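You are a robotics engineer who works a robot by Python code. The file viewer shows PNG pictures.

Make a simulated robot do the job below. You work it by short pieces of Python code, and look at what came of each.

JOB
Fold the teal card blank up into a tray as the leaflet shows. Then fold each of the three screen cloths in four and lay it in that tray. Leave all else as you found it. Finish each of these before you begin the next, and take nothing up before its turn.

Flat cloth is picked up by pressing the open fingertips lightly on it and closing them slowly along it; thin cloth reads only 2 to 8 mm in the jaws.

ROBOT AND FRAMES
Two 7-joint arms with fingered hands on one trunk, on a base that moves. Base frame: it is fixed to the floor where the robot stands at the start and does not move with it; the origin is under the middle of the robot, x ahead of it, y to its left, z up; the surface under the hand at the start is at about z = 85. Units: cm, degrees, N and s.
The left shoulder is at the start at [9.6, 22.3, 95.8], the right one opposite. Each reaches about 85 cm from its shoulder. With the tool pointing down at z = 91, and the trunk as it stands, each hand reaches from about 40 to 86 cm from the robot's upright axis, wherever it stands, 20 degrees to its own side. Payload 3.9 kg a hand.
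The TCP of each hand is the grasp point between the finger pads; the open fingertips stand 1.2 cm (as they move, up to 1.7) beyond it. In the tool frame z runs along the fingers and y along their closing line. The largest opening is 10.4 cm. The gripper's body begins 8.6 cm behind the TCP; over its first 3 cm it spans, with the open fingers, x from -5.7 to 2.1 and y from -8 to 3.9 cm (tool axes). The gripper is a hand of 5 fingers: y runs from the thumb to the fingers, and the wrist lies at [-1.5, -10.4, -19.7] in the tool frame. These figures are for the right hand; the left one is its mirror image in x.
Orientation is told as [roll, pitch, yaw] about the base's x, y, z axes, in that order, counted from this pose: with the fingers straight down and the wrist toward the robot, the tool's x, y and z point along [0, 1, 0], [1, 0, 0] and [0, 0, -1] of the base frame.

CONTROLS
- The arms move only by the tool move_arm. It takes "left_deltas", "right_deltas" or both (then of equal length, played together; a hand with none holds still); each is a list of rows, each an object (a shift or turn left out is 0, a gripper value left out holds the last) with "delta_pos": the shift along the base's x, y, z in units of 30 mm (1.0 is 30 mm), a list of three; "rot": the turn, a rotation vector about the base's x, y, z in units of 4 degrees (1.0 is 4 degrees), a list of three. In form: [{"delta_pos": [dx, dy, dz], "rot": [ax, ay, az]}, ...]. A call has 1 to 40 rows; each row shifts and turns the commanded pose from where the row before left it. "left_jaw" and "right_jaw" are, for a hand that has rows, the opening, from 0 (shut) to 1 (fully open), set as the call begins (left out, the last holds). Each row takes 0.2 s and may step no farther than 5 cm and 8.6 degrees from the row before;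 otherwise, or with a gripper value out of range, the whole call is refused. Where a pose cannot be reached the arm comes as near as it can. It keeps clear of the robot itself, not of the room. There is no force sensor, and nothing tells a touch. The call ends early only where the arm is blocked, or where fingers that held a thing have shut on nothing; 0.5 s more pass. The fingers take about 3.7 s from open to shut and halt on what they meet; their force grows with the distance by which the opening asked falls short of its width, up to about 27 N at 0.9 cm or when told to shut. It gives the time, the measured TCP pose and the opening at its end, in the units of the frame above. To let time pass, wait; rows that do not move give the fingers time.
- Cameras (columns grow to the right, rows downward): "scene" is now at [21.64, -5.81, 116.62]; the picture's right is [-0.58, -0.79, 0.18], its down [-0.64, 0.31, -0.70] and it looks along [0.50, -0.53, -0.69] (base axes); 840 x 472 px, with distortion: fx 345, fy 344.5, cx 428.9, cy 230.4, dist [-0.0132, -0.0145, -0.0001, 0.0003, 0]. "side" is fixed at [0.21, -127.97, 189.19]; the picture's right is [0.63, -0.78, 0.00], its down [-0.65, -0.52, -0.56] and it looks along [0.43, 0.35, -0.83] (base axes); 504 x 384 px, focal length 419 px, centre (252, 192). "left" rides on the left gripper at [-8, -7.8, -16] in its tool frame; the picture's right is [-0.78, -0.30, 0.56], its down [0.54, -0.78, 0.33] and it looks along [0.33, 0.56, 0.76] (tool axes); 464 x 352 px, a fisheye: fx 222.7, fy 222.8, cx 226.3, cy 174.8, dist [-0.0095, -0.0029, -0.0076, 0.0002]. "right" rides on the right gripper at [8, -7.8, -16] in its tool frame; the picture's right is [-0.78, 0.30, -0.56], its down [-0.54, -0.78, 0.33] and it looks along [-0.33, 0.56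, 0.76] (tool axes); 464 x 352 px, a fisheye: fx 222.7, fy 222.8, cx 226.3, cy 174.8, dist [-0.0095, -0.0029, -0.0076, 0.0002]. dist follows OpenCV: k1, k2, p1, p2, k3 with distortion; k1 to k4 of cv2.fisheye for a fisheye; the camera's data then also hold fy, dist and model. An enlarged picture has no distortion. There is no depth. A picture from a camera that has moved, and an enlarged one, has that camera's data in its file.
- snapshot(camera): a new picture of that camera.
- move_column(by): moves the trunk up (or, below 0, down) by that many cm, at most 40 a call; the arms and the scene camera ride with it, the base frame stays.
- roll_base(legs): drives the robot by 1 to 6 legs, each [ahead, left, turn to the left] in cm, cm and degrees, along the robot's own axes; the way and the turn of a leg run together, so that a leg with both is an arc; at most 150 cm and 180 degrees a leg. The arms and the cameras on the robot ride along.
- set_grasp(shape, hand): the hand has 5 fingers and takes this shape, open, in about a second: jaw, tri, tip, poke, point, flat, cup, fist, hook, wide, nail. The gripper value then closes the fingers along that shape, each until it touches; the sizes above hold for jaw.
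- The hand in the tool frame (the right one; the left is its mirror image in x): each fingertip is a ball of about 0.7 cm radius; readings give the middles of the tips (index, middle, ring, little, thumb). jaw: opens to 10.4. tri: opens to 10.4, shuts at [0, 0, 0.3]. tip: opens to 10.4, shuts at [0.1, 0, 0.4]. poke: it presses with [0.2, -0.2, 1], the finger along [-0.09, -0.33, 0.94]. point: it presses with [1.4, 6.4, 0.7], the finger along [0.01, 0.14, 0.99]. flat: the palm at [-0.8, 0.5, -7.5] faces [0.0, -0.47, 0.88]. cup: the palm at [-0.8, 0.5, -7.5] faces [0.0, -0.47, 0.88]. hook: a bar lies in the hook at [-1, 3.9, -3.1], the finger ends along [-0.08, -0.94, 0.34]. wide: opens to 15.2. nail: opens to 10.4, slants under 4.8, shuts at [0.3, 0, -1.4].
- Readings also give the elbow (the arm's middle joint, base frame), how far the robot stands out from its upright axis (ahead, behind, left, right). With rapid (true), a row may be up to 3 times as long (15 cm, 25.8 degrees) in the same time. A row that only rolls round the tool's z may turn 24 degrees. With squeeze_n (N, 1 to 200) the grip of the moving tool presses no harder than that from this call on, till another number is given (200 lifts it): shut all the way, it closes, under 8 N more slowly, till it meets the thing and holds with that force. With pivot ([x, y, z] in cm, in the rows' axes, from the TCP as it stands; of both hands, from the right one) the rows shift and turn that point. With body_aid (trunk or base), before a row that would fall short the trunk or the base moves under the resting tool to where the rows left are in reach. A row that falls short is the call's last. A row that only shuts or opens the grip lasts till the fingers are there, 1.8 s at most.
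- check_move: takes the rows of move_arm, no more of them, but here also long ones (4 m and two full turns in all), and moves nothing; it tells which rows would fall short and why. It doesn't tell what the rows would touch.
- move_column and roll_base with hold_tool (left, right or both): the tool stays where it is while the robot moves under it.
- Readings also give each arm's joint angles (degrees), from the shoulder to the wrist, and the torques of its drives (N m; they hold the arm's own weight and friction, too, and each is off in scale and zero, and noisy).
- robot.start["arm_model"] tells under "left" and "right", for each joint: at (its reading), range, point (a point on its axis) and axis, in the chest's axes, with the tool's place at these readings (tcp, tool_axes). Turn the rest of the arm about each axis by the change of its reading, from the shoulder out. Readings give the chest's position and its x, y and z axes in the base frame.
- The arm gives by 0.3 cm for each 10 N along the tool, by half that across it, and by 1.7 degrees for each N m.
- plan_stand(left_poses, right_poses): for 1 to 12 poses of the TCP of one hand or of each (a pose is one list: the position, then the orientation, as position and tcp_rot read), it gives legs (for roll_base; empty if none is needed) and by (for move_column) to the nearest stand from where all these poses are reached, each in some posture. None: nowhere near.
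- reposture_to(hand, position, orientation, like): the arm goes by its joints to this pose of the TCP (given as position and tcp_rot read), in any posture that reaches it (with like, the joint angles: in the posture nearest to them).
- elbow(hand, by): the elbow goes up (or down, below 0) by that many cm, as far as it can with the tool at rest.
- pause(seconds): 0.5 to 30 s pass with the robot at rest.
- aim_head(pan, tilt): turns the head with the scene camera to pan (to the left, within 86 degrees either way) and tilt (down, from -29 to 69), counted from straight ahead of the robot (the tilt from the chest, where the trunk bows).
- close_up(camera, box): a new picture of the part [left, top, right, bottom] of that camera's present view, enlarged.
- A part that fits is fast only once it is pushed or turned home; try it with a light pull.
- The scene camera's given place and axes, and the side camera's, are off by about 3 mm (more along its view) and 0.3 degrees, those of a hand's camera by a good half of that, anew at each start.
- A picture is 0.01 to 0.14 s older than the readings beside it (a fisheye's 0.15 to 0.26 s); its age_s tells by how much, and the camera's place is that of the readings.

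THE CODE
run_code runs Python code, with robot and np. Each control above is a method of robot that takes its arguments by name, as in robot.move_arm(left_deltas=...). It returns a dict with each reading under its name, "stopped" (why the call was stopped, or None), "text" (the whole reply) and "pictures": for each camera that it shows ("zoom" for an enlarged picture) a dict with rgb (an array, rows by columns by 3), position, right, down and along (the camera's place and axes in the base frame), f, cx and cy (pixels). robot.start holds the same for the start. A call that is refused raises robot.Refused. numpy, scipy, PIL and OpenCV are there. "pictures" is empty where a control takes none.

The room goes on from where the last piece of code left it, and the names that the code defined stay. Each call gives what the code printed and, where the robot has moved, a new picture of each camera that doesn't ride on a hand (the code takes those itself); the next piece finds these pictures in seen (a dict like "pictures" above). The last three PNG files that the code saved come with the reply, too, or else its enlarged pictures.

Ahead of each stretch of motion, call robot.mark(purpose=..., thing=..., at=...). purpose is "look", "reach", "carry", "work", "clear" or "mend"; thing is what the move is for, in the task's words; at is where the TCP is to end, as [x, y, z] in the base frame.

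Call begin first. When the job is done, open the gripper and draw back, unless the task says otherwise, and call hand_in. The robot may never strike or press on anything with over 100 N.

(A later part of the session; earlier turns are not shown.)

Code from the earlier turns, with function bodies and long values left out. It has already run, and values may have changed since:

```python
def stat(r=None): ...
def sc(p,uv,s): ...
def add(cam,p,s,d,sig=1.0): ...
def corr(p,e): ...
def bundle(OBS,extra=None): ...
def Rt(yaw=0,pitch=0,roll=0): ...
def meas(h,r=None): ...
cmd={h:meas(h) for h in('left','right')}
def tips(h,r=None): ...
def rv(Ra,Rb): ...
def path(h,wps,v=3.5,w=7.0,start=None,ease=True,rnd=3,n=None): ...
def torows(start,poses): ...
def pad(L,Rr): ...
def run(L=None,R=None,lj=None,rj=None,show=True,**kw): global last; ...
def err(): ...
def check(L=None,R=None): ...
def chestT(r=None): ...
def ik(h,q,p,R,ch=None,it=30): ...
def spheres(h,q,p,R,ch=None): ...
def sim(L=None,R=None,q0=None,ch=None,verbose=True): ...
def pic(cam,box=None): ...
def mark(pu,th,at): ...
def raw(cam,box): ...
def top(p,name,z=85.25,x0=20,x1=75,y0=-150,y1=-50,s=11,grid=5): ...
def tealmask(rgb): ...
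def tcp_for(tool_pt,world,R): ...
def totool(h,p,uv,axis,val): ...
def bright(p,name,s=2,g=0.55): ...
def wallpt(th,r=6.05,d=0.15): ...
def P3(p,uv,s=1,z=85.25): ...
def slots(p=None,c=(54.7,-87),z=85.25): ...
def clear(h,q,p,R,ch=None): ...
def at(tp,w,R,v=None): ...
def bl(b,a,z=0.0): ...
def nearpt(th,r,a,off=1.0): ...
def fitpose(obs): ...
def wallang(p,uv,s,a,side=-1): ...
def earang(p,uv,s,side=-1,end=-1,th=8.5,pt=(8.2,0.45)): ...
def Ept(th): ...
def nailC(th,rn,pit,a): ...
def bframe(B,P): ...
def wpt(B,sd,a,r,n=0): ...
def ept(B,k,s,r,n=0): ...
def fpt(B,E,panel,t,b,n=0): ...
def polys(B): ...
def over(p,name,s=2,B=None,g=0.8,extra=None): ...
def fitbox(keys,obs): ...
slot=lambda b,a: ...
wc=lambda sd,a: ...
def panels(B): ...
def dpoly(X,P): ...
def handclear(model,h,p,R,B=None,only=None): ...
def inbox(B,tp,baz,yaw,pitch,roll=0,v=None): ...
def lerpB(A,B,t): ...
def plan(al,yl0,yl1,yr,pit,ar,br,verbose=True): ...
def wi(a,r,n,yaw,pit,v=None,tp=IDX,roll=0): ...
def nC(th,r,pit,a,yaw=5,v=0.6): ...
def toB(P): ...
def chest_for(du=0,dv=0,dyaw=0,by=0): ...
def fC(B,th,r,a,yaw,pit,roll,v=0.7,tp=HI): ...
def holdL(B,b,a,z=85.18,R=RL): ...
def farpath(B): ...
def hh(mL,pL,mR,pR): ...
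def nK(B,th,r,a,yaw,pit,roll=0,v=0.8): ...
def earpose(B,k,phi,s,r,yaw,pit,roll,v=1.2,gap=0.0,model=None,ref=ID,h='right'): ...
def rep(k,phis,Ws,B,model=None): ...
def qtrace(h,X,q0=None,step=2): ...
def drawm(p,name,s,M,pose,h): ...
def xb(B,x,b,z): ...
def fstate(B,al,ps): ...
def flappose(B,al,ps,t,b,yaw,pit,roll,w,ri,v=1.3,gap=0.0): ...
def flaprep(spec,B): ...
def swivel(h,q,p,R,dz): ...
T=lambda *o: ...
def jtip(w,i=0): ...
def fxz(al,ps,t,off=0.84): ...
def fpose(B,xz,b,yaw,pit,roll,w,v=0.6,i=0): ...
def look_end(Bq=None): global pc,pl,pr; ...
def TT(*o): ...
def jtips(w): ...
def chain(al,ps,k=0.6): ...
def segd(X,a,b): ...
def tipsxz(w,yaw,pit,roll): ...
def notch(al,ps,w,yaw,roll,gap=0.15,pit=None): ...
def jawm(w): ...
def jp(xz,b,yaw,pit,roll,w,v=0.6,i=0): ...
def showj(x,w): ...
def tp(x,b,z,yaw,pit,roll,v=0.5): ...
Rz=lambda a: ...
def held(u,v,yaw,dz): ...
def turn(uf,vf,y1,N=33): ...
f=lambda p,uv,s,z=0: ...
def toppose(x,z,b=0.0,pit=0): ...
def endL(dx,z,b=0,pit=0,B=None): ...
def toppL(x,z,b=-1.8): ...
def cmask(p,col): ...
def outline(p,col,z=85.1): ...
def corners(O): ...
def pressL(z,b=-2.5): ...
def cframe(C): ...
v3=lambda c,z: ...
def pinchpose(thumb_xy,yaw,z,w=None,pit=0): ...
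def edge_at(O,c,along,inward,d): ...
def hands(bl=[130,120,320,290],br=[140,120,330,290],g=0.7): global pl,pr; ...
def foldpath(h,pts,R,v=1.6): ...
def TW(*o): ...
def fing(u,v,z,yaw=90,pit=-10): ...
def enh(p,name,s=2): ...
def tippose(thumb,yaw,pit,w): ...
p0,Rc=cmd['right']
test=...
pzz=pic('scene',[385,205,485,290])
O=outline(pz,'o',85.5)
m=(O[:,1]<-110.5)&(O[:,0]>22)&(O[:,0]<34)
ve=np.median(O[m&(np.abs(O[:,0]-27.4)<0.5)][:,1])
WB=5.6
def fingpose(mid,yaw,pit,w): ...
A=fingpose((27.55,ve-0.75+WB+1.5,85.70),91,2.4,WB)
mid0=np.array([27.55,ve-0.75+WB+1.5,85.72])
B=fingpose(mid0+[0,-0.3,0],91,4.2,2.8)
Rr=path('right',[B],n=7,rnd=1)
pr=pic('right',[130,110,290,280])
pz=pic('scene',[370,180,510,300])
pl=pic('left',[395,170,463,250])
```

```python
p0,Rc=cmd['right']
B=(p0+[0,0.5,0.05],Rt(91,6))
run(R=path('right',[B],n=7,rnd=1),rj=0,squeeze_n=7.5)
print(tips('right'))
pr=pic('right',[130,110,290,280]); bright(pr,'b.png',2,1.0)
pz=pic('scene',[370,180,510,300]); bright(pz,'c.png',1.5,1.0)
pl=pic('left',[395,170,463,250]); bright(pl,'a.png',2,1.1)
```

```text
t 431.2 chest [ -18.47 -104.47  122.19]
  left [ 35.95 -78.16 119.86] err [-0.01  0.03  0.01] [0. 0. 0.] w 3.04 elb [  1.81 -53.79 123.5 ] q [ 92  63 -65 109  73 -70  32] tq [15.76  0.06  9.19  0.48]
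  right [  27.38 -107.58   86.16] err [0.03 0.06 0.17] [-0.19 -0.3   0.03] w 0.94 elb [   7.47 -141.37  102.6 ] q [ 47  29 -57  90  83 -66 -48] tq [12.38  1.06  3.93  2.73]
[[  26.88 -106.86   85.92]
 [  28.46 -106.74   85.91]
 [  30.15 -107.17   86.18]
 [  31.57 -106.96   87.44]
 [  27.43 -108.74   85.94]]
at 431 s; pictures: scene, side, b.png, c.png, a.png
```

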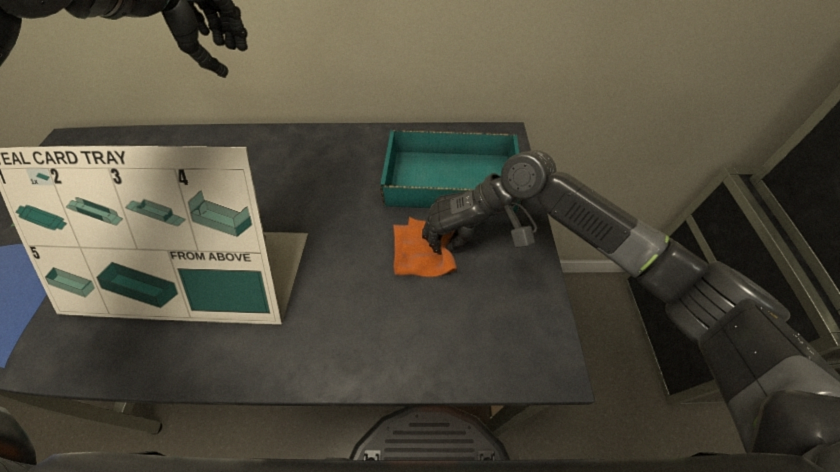

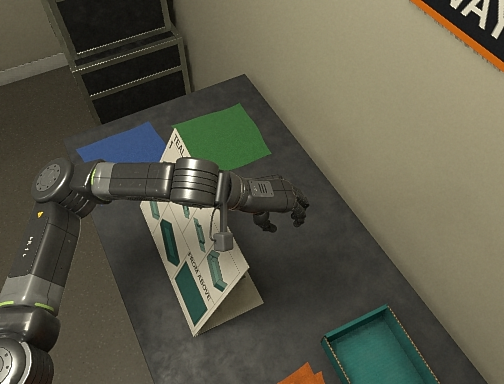

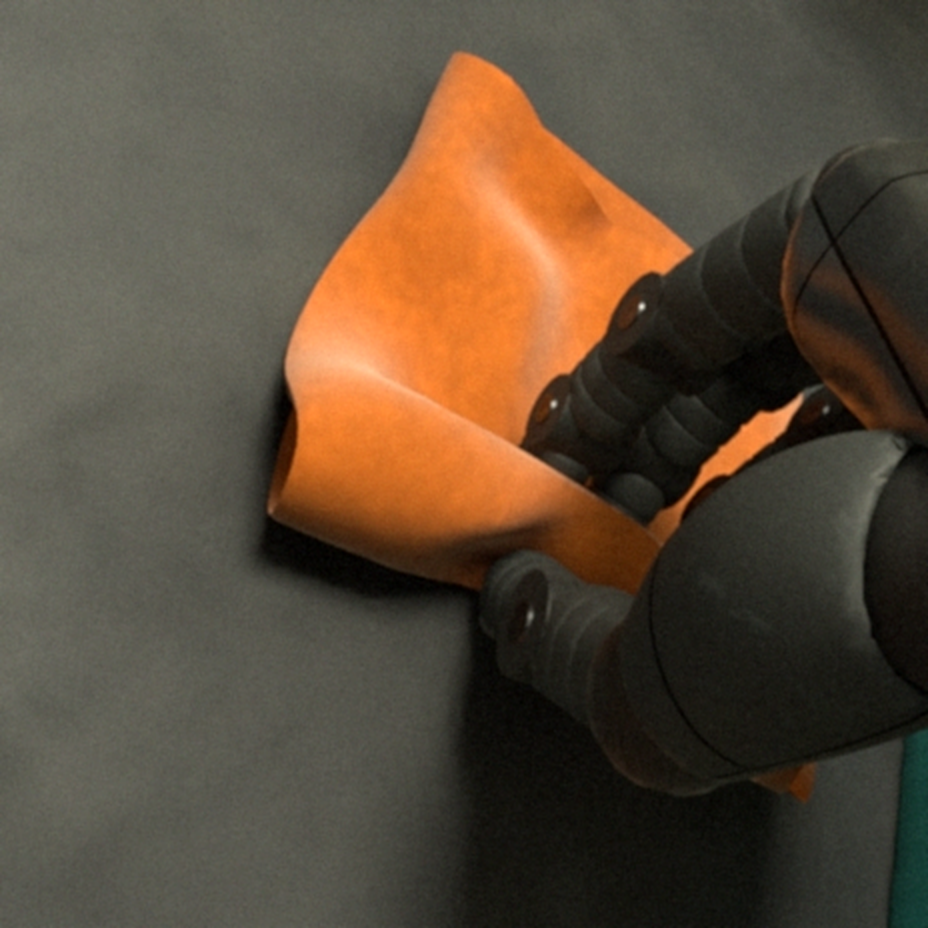

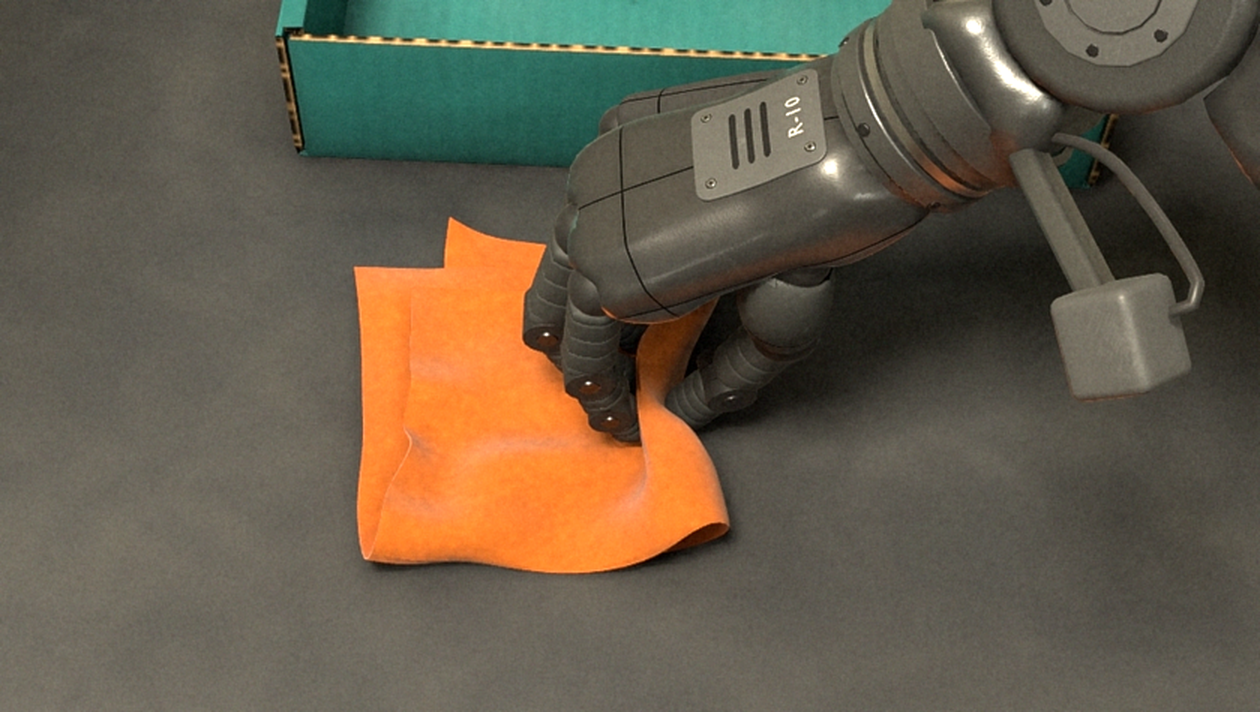

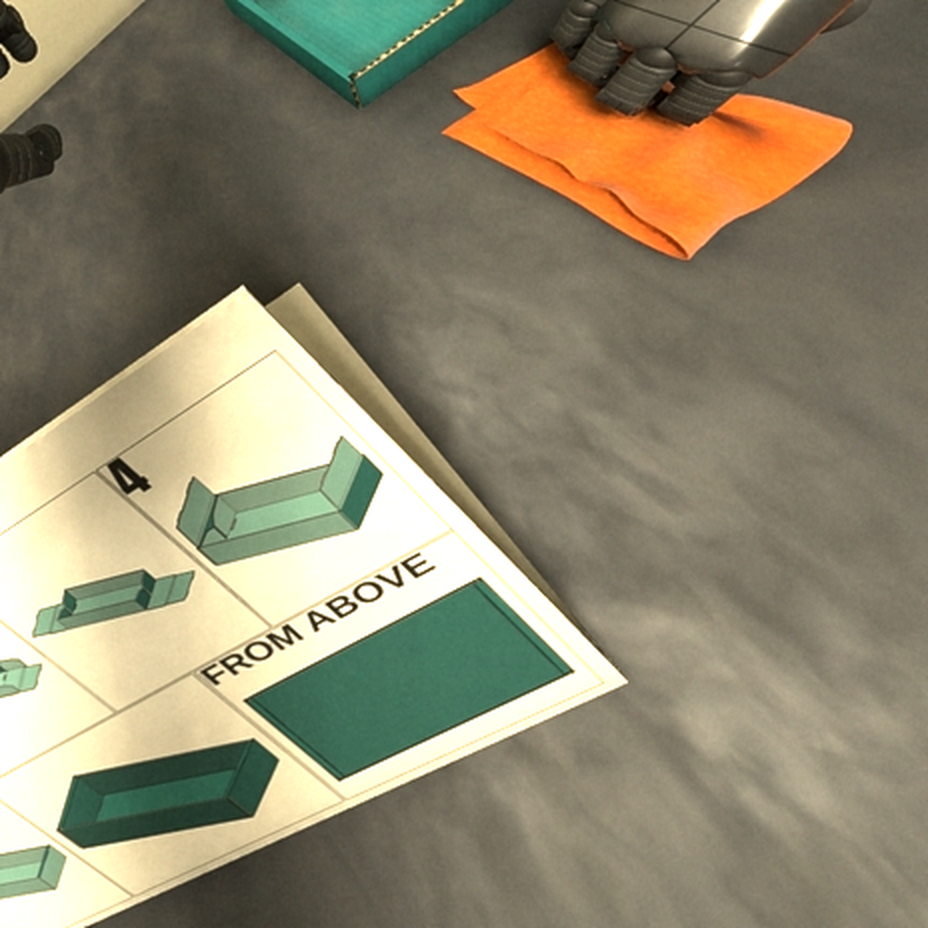

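```python
p0,Rc=cmd['right']
mark('carry','orange screen cloth',[44.5,-108,86.8])
Rr=path('right',[(p0+[0,0,1.5],Rc,0.8),(p0+[-0.5,2.5,8],Rt(90,6),1.6),(p0+[0,3.5,14.5],Rt(89,6),1.8)],rnd=2)
run(R=Rr,rj=0,squeeze_n=14)
print(tips('right'))
pr=pic('right',[110,90,350,330]); bright(pr,'b.png',2,1.0)
pz=pic('scene',[350,130,530,290]); bright(pz,'c.png',1.5,1.0)
pl=pic('left',[380,120,463,250]); bright(pl,'a.png',2,1.1)
```

```text
t 434.0 chest [ -18.39 -104.44  122.16]
  left [ 35.98 -78.15 119.84] err [ 0.02  0.04 -0.01] [0. 0. 0.] w 3.04 elb [  1.81 -53.79 123.5 ] q [ 92  63 -65 109  73 -70  32] tq [15.67  0.08  9.15  0.54]
  right [  27.35 -104.07  100.55] err [0.   0.07 0.06] [-0.1  -0.1  -0.05] w 0.37 elb [  12.23 -139.78  108.2 ] q [ 61  26 -54  98  85 -75 -29] tq [15.13  0.81  5.79  2.66]
[[  26.73 -103.31  100.17]
 [  28.45 -103.5   100.17]
 [  30.16 -104.05  100.47]
 [  31.55 -103.95  101.78]
 [  27.34 -104.9   100.39]]
at 435 s; pictures: scene, side, b.png, c.png, a.png
```

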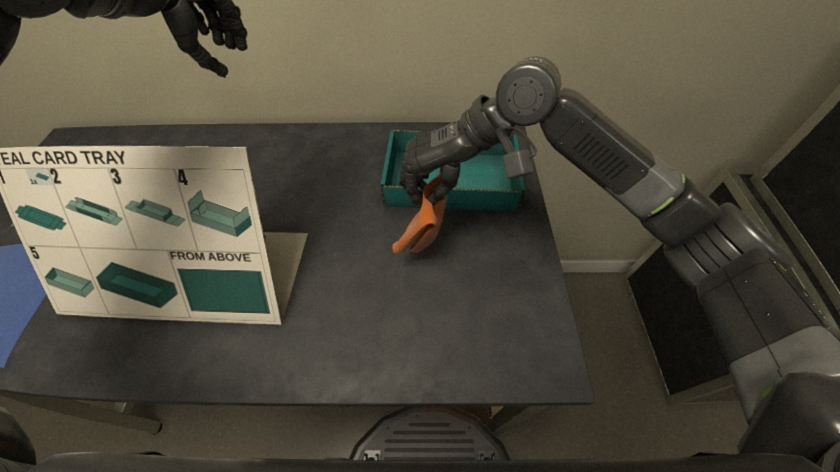

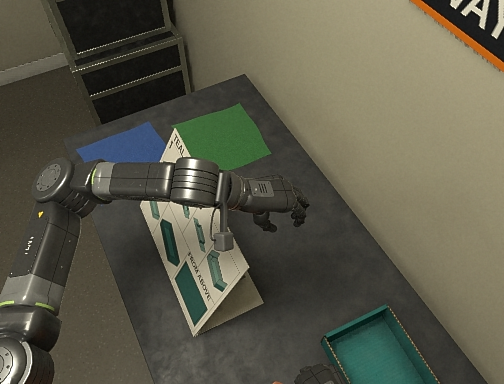

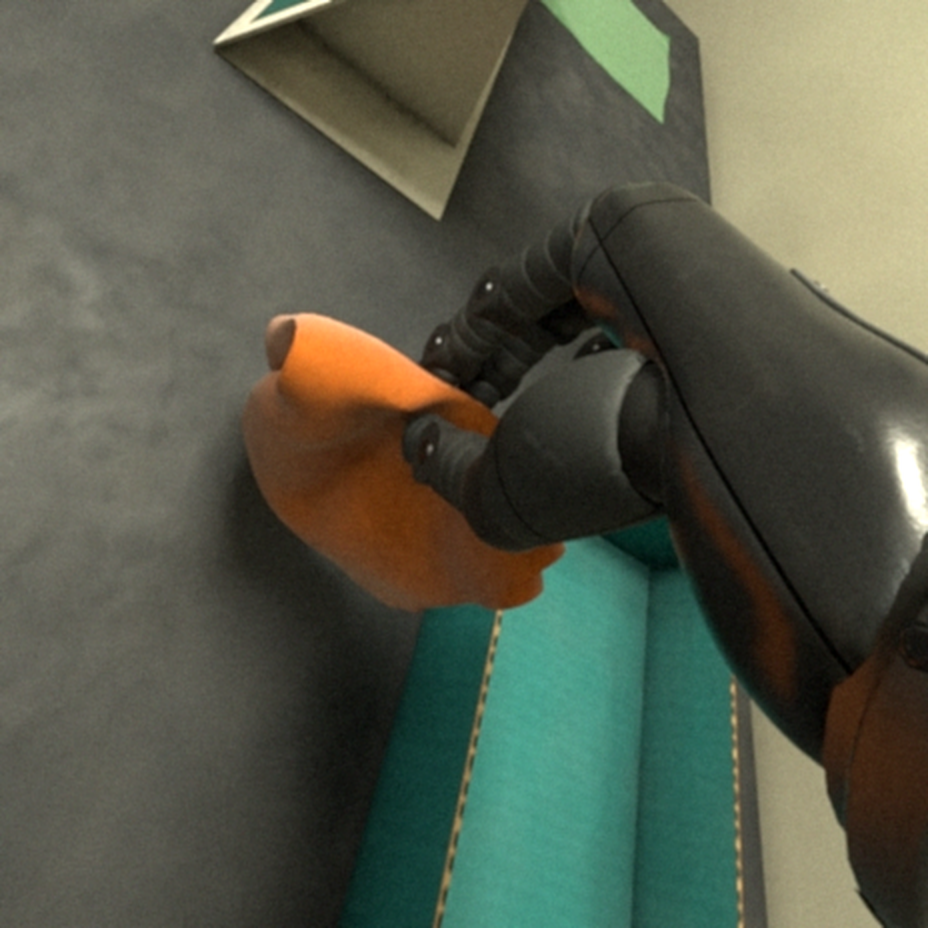

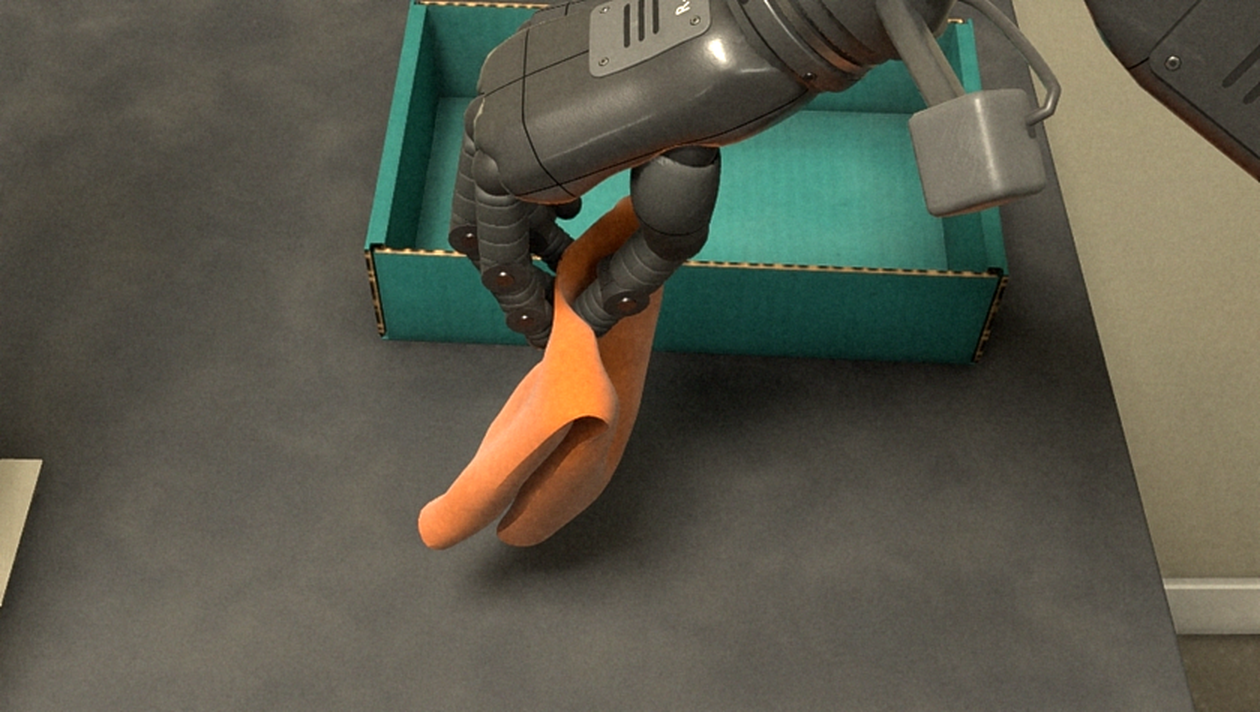

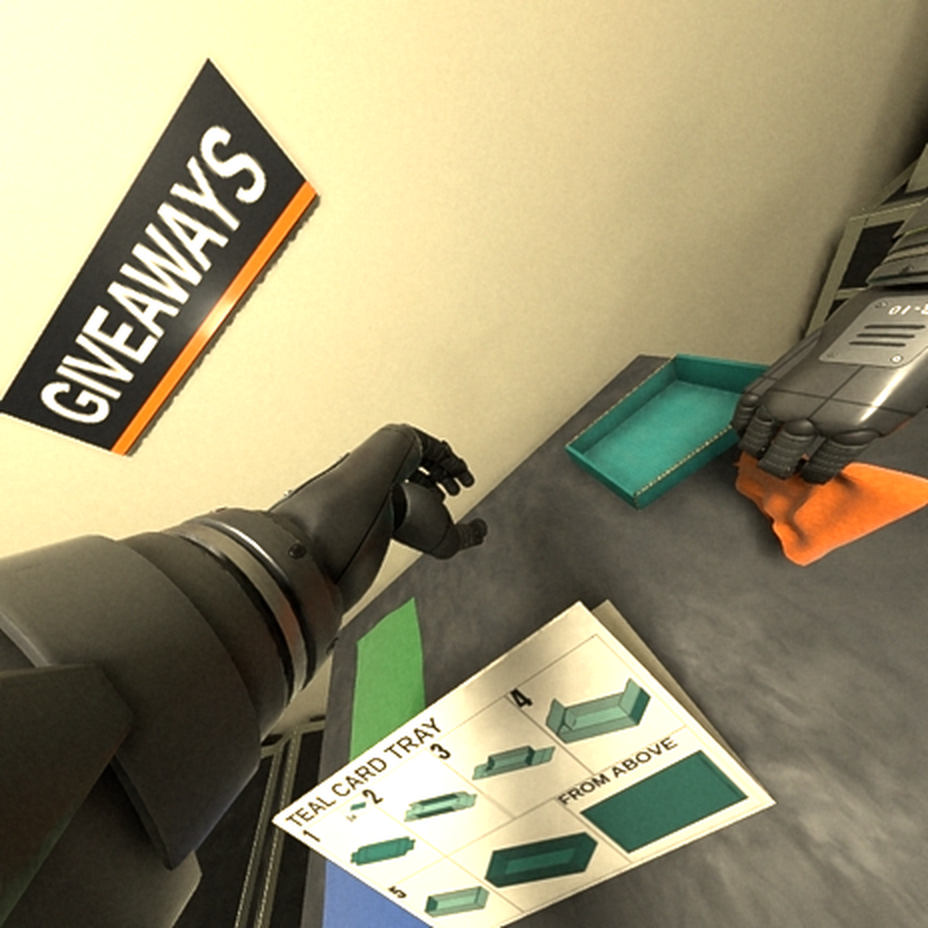

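```python
pl2=pic('left',[405,195,463,262]); bright(pl2,'a.png',2,1.1)
pr2=pic('right',[160,160,275,275]); bright(pr2,'b.png',2,0.8)
print('upper near corner',TW((pz,(432,545),1.5),(pl,(803,563),2)))
print('loop',TW((pz,(590,418),1.5),(pr,(292,320),2)))
print('lower near',TW((pz,(520,545),1.5),(pr,(246,420),2)))
pd=pic('side',[230,330,330,384]); bright(pd,'c.png',1.5,1.0)
```

```text
upper near corner (array([ 23.24, -98.61,  91.32]), array([0.05, 0.05]))
loop (array([  21.65, -104.72,  101.9 ]), array([0.09, 0.09]))
lower near (array([  24.49, -102.07,   89.01]), array([0.18, 0.18]))
at 435 s; pictures: a.png, b.png, c.png
```

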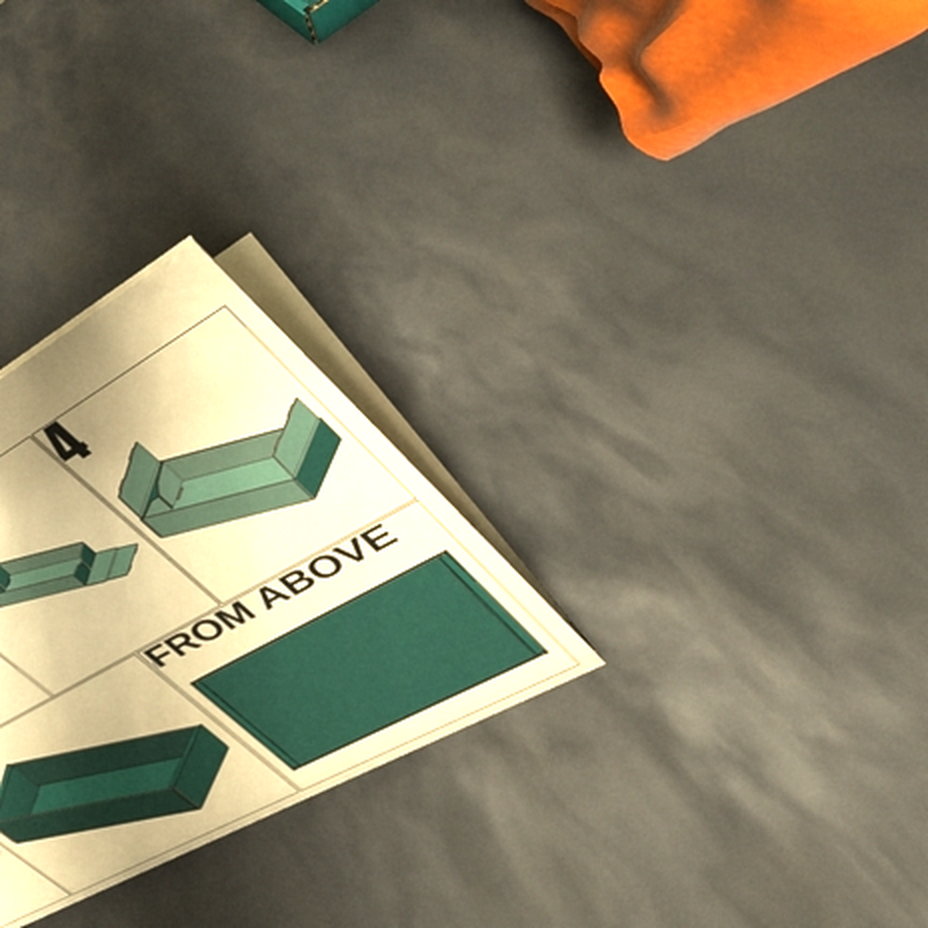

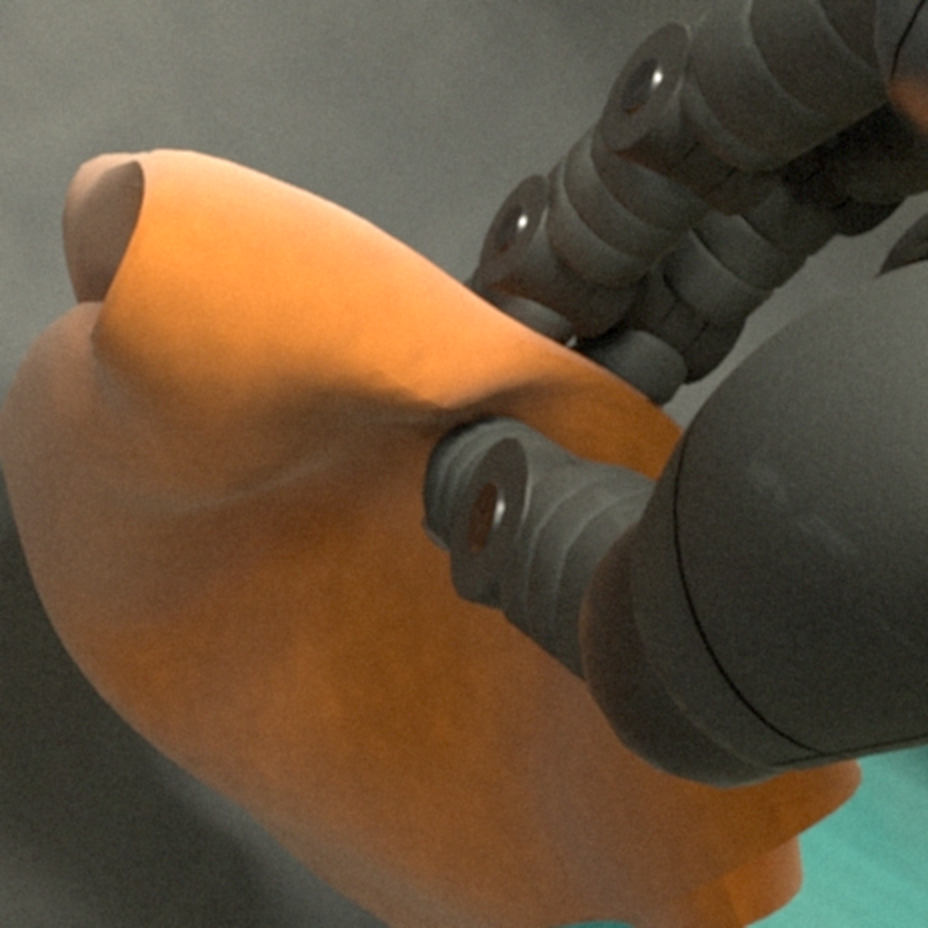

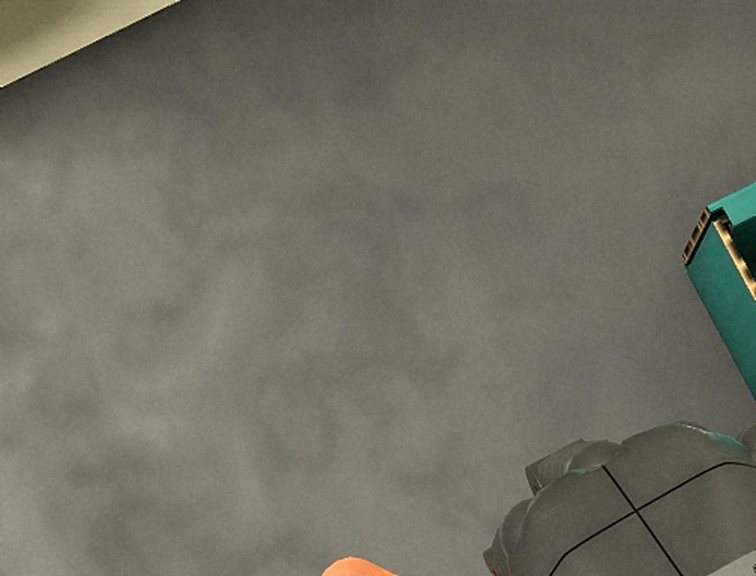

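```python
p0,Rc=cmd['right']
W1=[(np.array([30.0,-104.2,105.3]),Rt(89,6)),(np.array([42.0,-104.2,105.3]),Rt(88,5)),(np.array([44.8,-104.0,103.0]),Rt(88,3),2.0),(np.array([44.8,-103.2,99.3]),Rt(88,2),1.4)]
W2=[(np.array([44.8,-102.2,97.5]),Rt(88,2),1.1),(np.array([44.7,-105.0,93.5]),Rt(88,8),1.1),(np.array([44.6,-107.8,89.6]),Rt(88,13),1.1),(np.array([44.5,-109.2,87.2]),Rt(88,15),0.8)]
test=path('right',W1+W2,v=3); sim(R=test); check(R=test)
for p_,R_ in test[::3]+[test[-1]]: print(np.round(p_,1),handclear(jawm(0.5),'right',p_,R_))
```

```text
27 rows {'right -ikerr': (-0.0, 26, ''), 'right elbowbend': (18.4, 26, ''), 'right limit': (16.4, 26, 4), 'right leaflet': (22.5, 0, 'palm'), 'right wall': (17.6, 12, 'wrist'), 'right table': (8.8, 26, 'palm'), 'arms': (25.9, 2, ('cam', 'palm'))}
   right end q [ 67   4 -46  18  98 -75 -92] elbow [  16.12 -127.66  110.5 ]
every row is in reach
right fingertips at the last pose, as now bent (base frame): [[30.4, -139.2, 87.0], [31.9, -140.0, 87.0], [33.2, -141.2, 87.2], [34.4, -142.0, 88.5], [30.3, -140.8, 86.9]]
[  27.8 -104.2  101.4] {}
[  33.3 -104.2  105.3] {}
[  41.6 -104.2  104.8] {}
[  44.8 -103.7  101.4] {}
[  44.8 -102.6   98. ] {}
[  44.7 -103.8   95.3] {}
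[  44.7 -105.6   92.6] {}
[  44.6 -107.5   90. ] {}
[  44.5 -108.8   87.9] {'base': (1.31, 'th')}
[  44.5 -109.2   87.2] {'base': (0.62, 'th')}
at 435 s; pictures: scene, side
```

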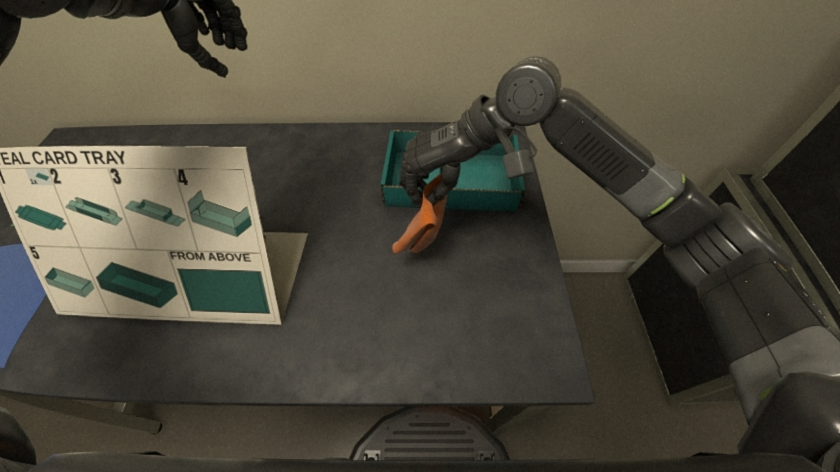

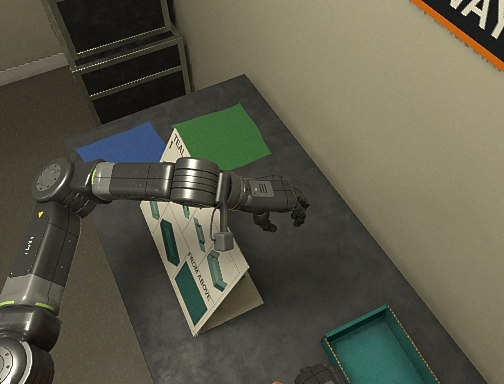

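```python
W1[0]=(np.array([28.2,-104.2,105.5]),Rt(89,6)); W1[1]=(np.array([42.5,-104.2,105.5]),Rt(88,5))
run(R=path('right',W1,v=2.8))
pr=pic('right',[110,90,350,330]); bright(pr,'b.png',2,0.8)
pz=pic('scene',[360,80,540,230]); bright(pz,'c.png',1.5,0.9)
pl=pic('left',[320,80,463,230]); bright(pl,'a.png',2,1.0)
```

```text
t 438.0 chest [ -18.31 -104.38  122.17]
  left [ 35.99 -78.16 119.84] err [ 0.03  0.03 -0.01] [0. 0. 0.] w 3.04 elb [  1.72 -53.83 123.5 ] q [ 92  63 -65 109  72 -70  32] tq [15.15  0.45  9.47  0.63]
  right [  44.89 -103.1    99.26] err [ 0.09  0.1  -0.04] [-0.02 -0.5   0.04] w 0.37 elb [  17.7  -125.82  116.  ] q [ 78   1 -53  33  87 -79 -64] tq [19.79 -0.1   3.2   3.67]
at 439 s; pictures: scene, side, b.png, c.png, a.png
```

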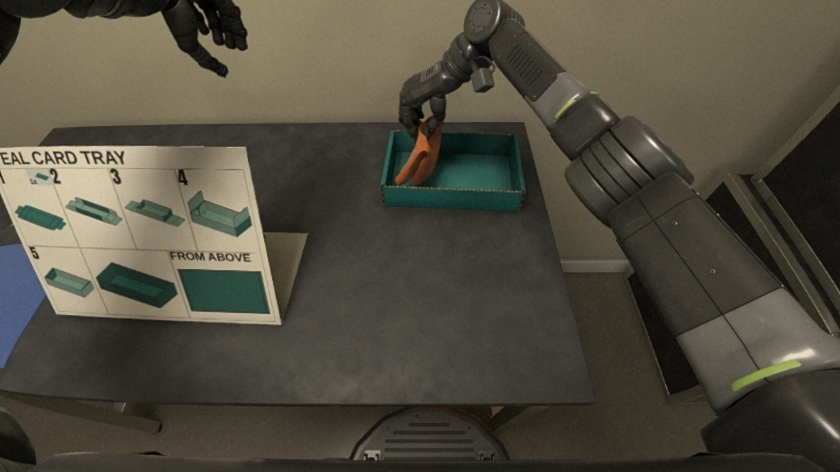

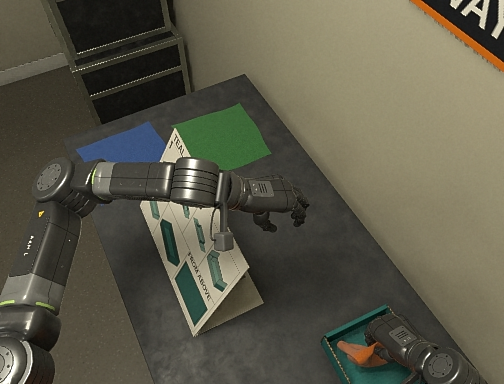

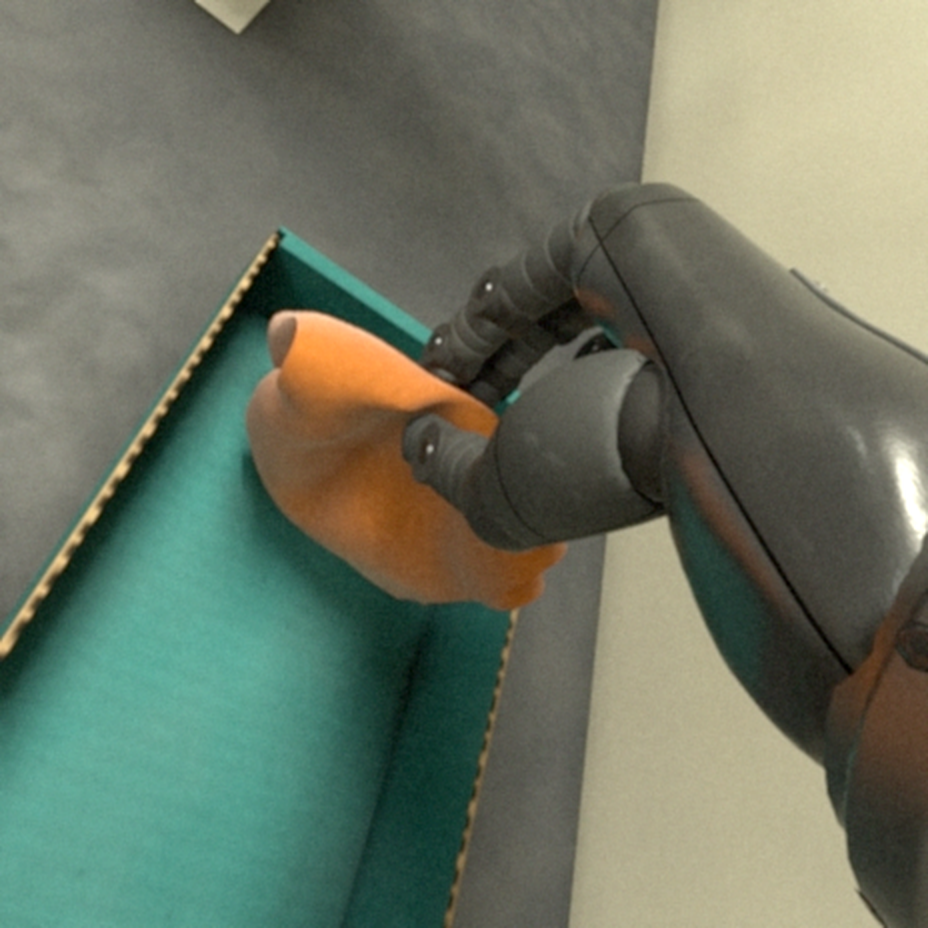

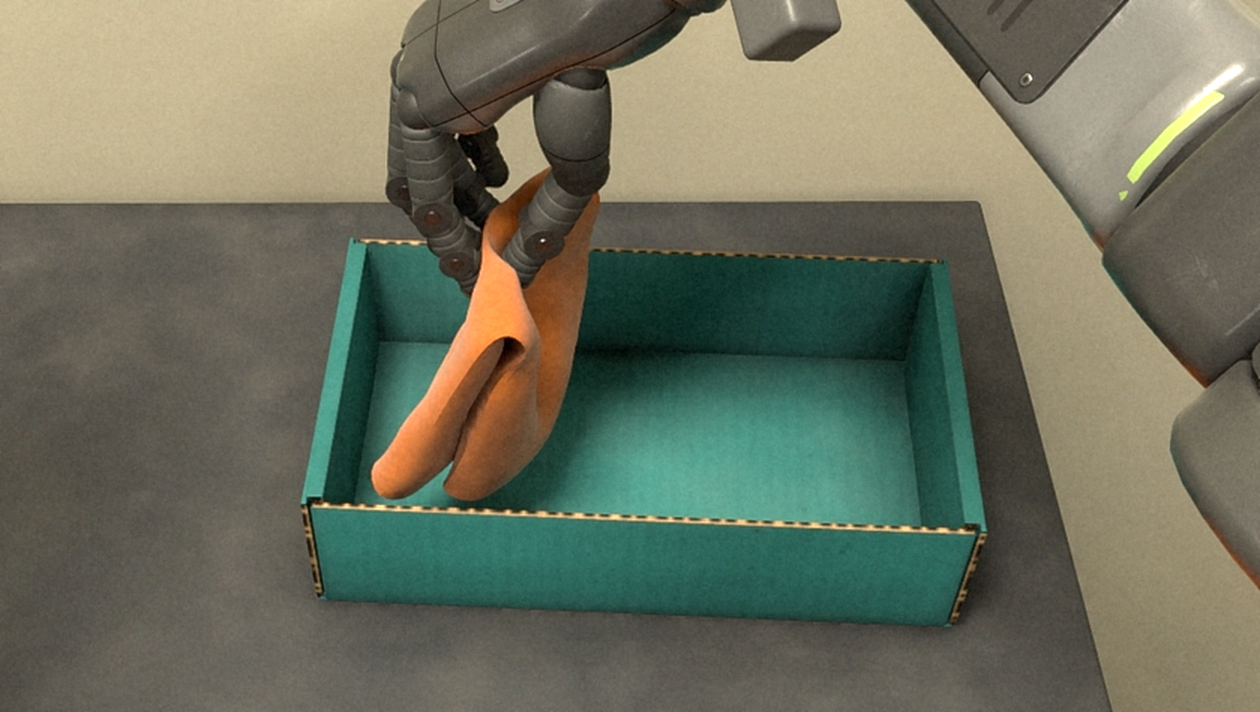

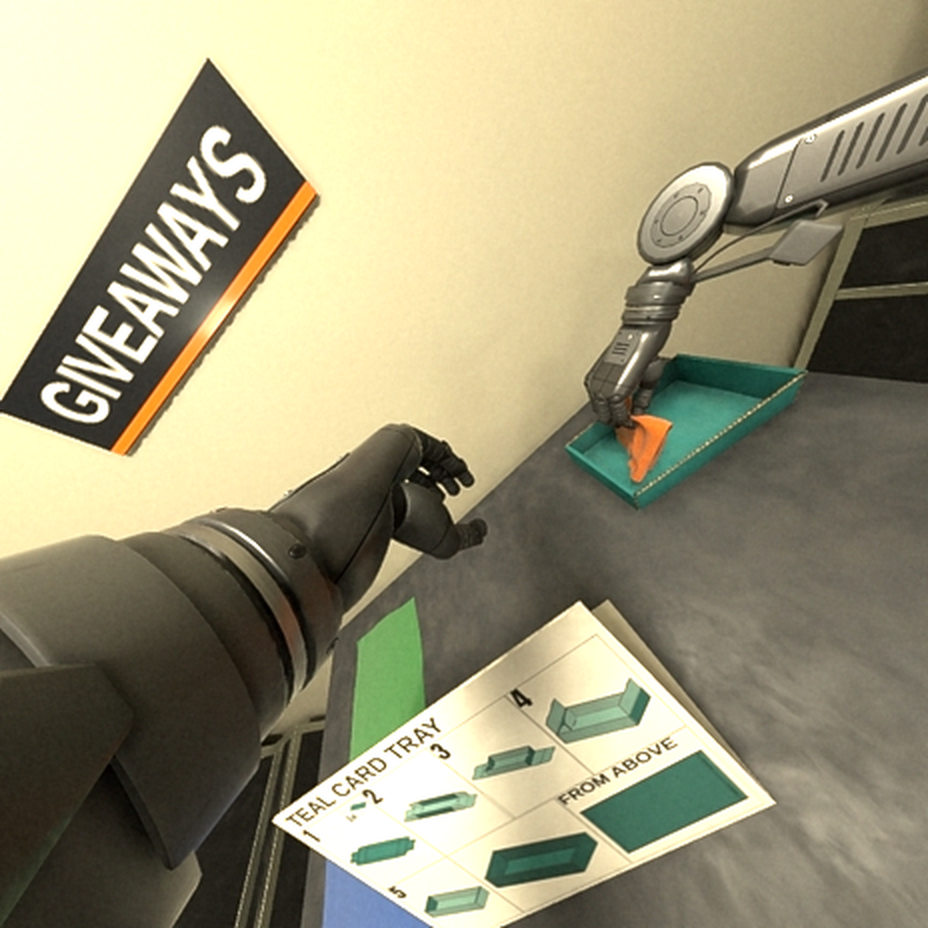

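```python
pd=pic('side',[320,300,420,384]); bright(pd,'a.png',2,0.8)
pl2=pic('left',[375,135,435,195]); bright(pl2,'b.png',2,0.9)
print(TW((pz,(552,168),1.5),(pr,(565,547),2)),TW((pz,(597,197),1.5),(pr,(540,598),2)),TW((pz,(548,440),1.5),(pr,(420,603),2)))
```

```text
(array([  49.88, -105.36,  100.25]), array([0.02, 0.02])) (array([  49.74, -107.06,   99.24]), array([0.37, 0.37])) (array([  60.51, -104.63,   74.55]), array([1.06, 1.06]))
at 439 s; pictures: a.png, b.png
```

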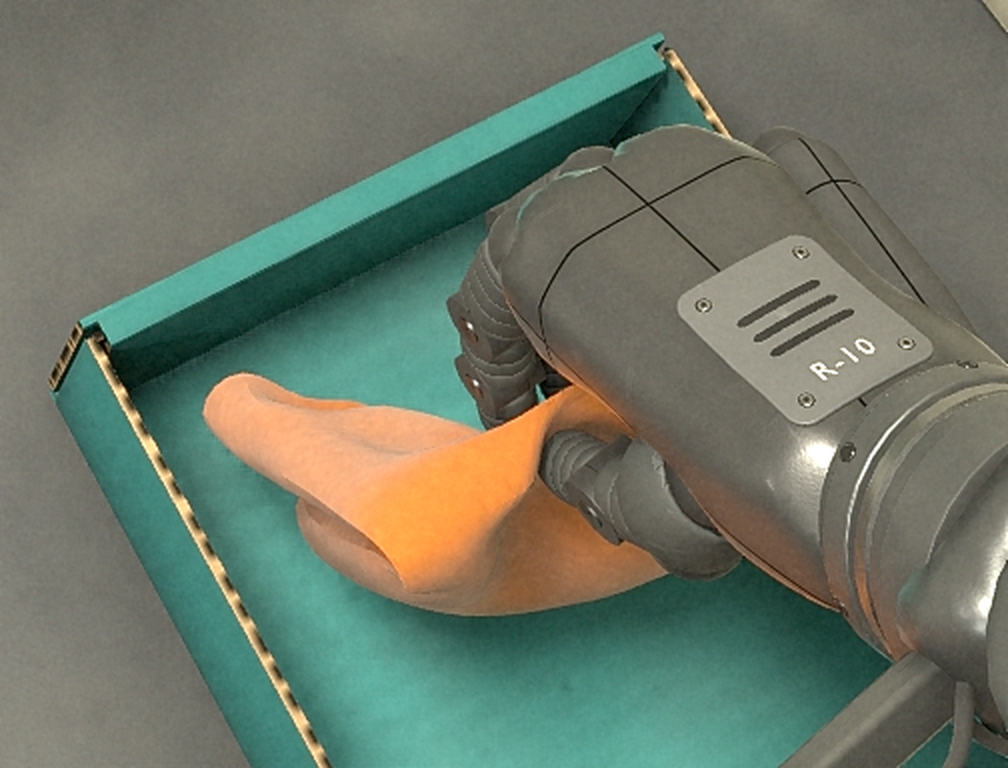

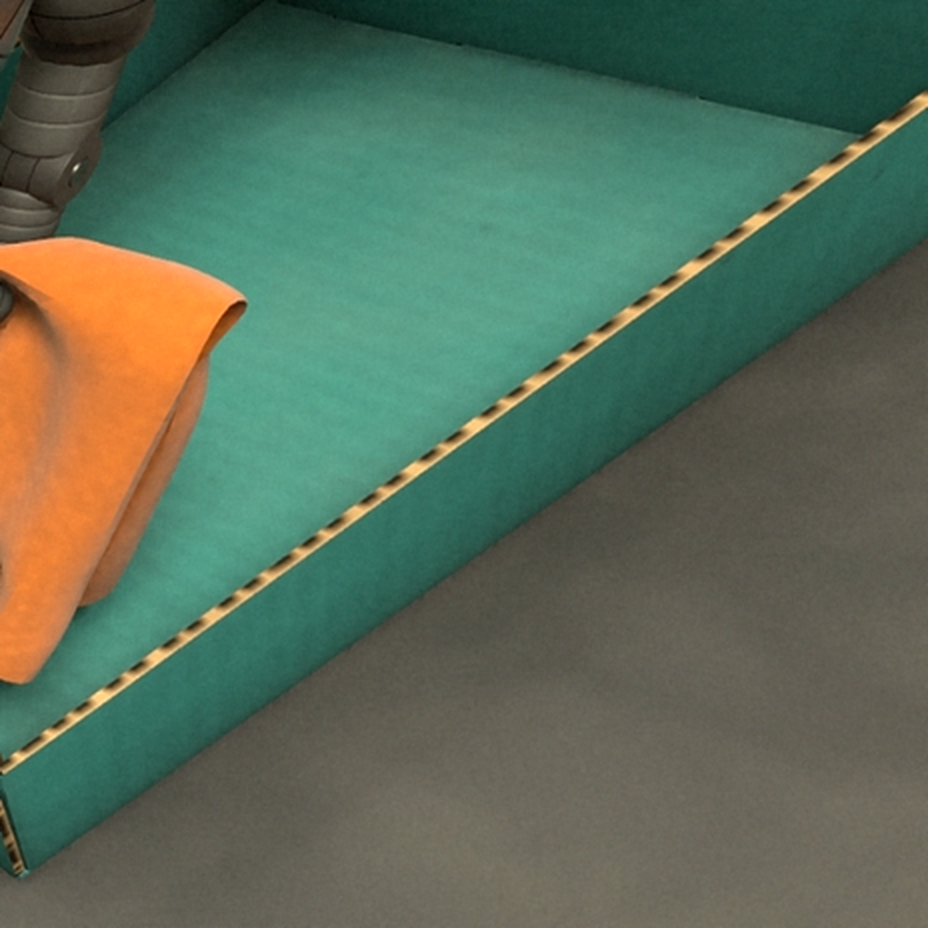

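```python
W2=[(np.array([45.1,-102.0,97.2]),Rt(90,2),1.1),(np.array([45.1,-105.6,95.2]),Rt(90,8),1.1),(np.array([45.1,-108.4,91.8]),Rt(90,12),1.1)]
Rr=path('right',W2,rnd=2); sim(R=Rr)
run(R=Rr)
pr=pic('right',[110,90,350,330]); bright(pr,'b.png',2,0.8)
pz=pic('scene',[370,100,520,220]); bright(pz,'c.png',1.5,0.9)
pd=pic('side',[320,300,420,384]); bright(pd,'a.png',2,0.8)
```

```text
11 rows {'right -ikerr': (-0.0, 10, ''), 'right elbowbend': (22.5, 2, ''), 'right limit': (19.8, 2, 2), 'right leaflet': (26.0, 1, 'palm'), 'right wall': (16.9, 2, 'wrist'), 'right table': (13.5, 10, 'palm'), 'arms': (29.7, 0, ('palm', 'palm'))}
   right end q [ 71   4 -47  23  94 -78 -85] elbow [  16.87 -127.6   112.44]
t 442.2 chest [ -18.32 -104.41  122.16]
  left [ 35.99 -78.14 119.84] err [ 0.03  0.06 -0.01] [0. 0. 0.] w 3.04 elb [  1.72 -53.83 123.5 ] q [ 92  63 -65 109  73 -70  32] tq [15.72 -0.09  9.13  0.79]
  right [  45.21 -108.23   91.83] err [0.11 0.17 0.03] [-0.2  -0.2   0.02] w 0.37 elb [  16.8  -128.05  112.7 ] q [ 72   5 -52  23  98 -77 -85] tq [20.15 -0.24  2.69  3.63]
at 442 s; pictures: scene, side, b.png, c.png, a.png
```

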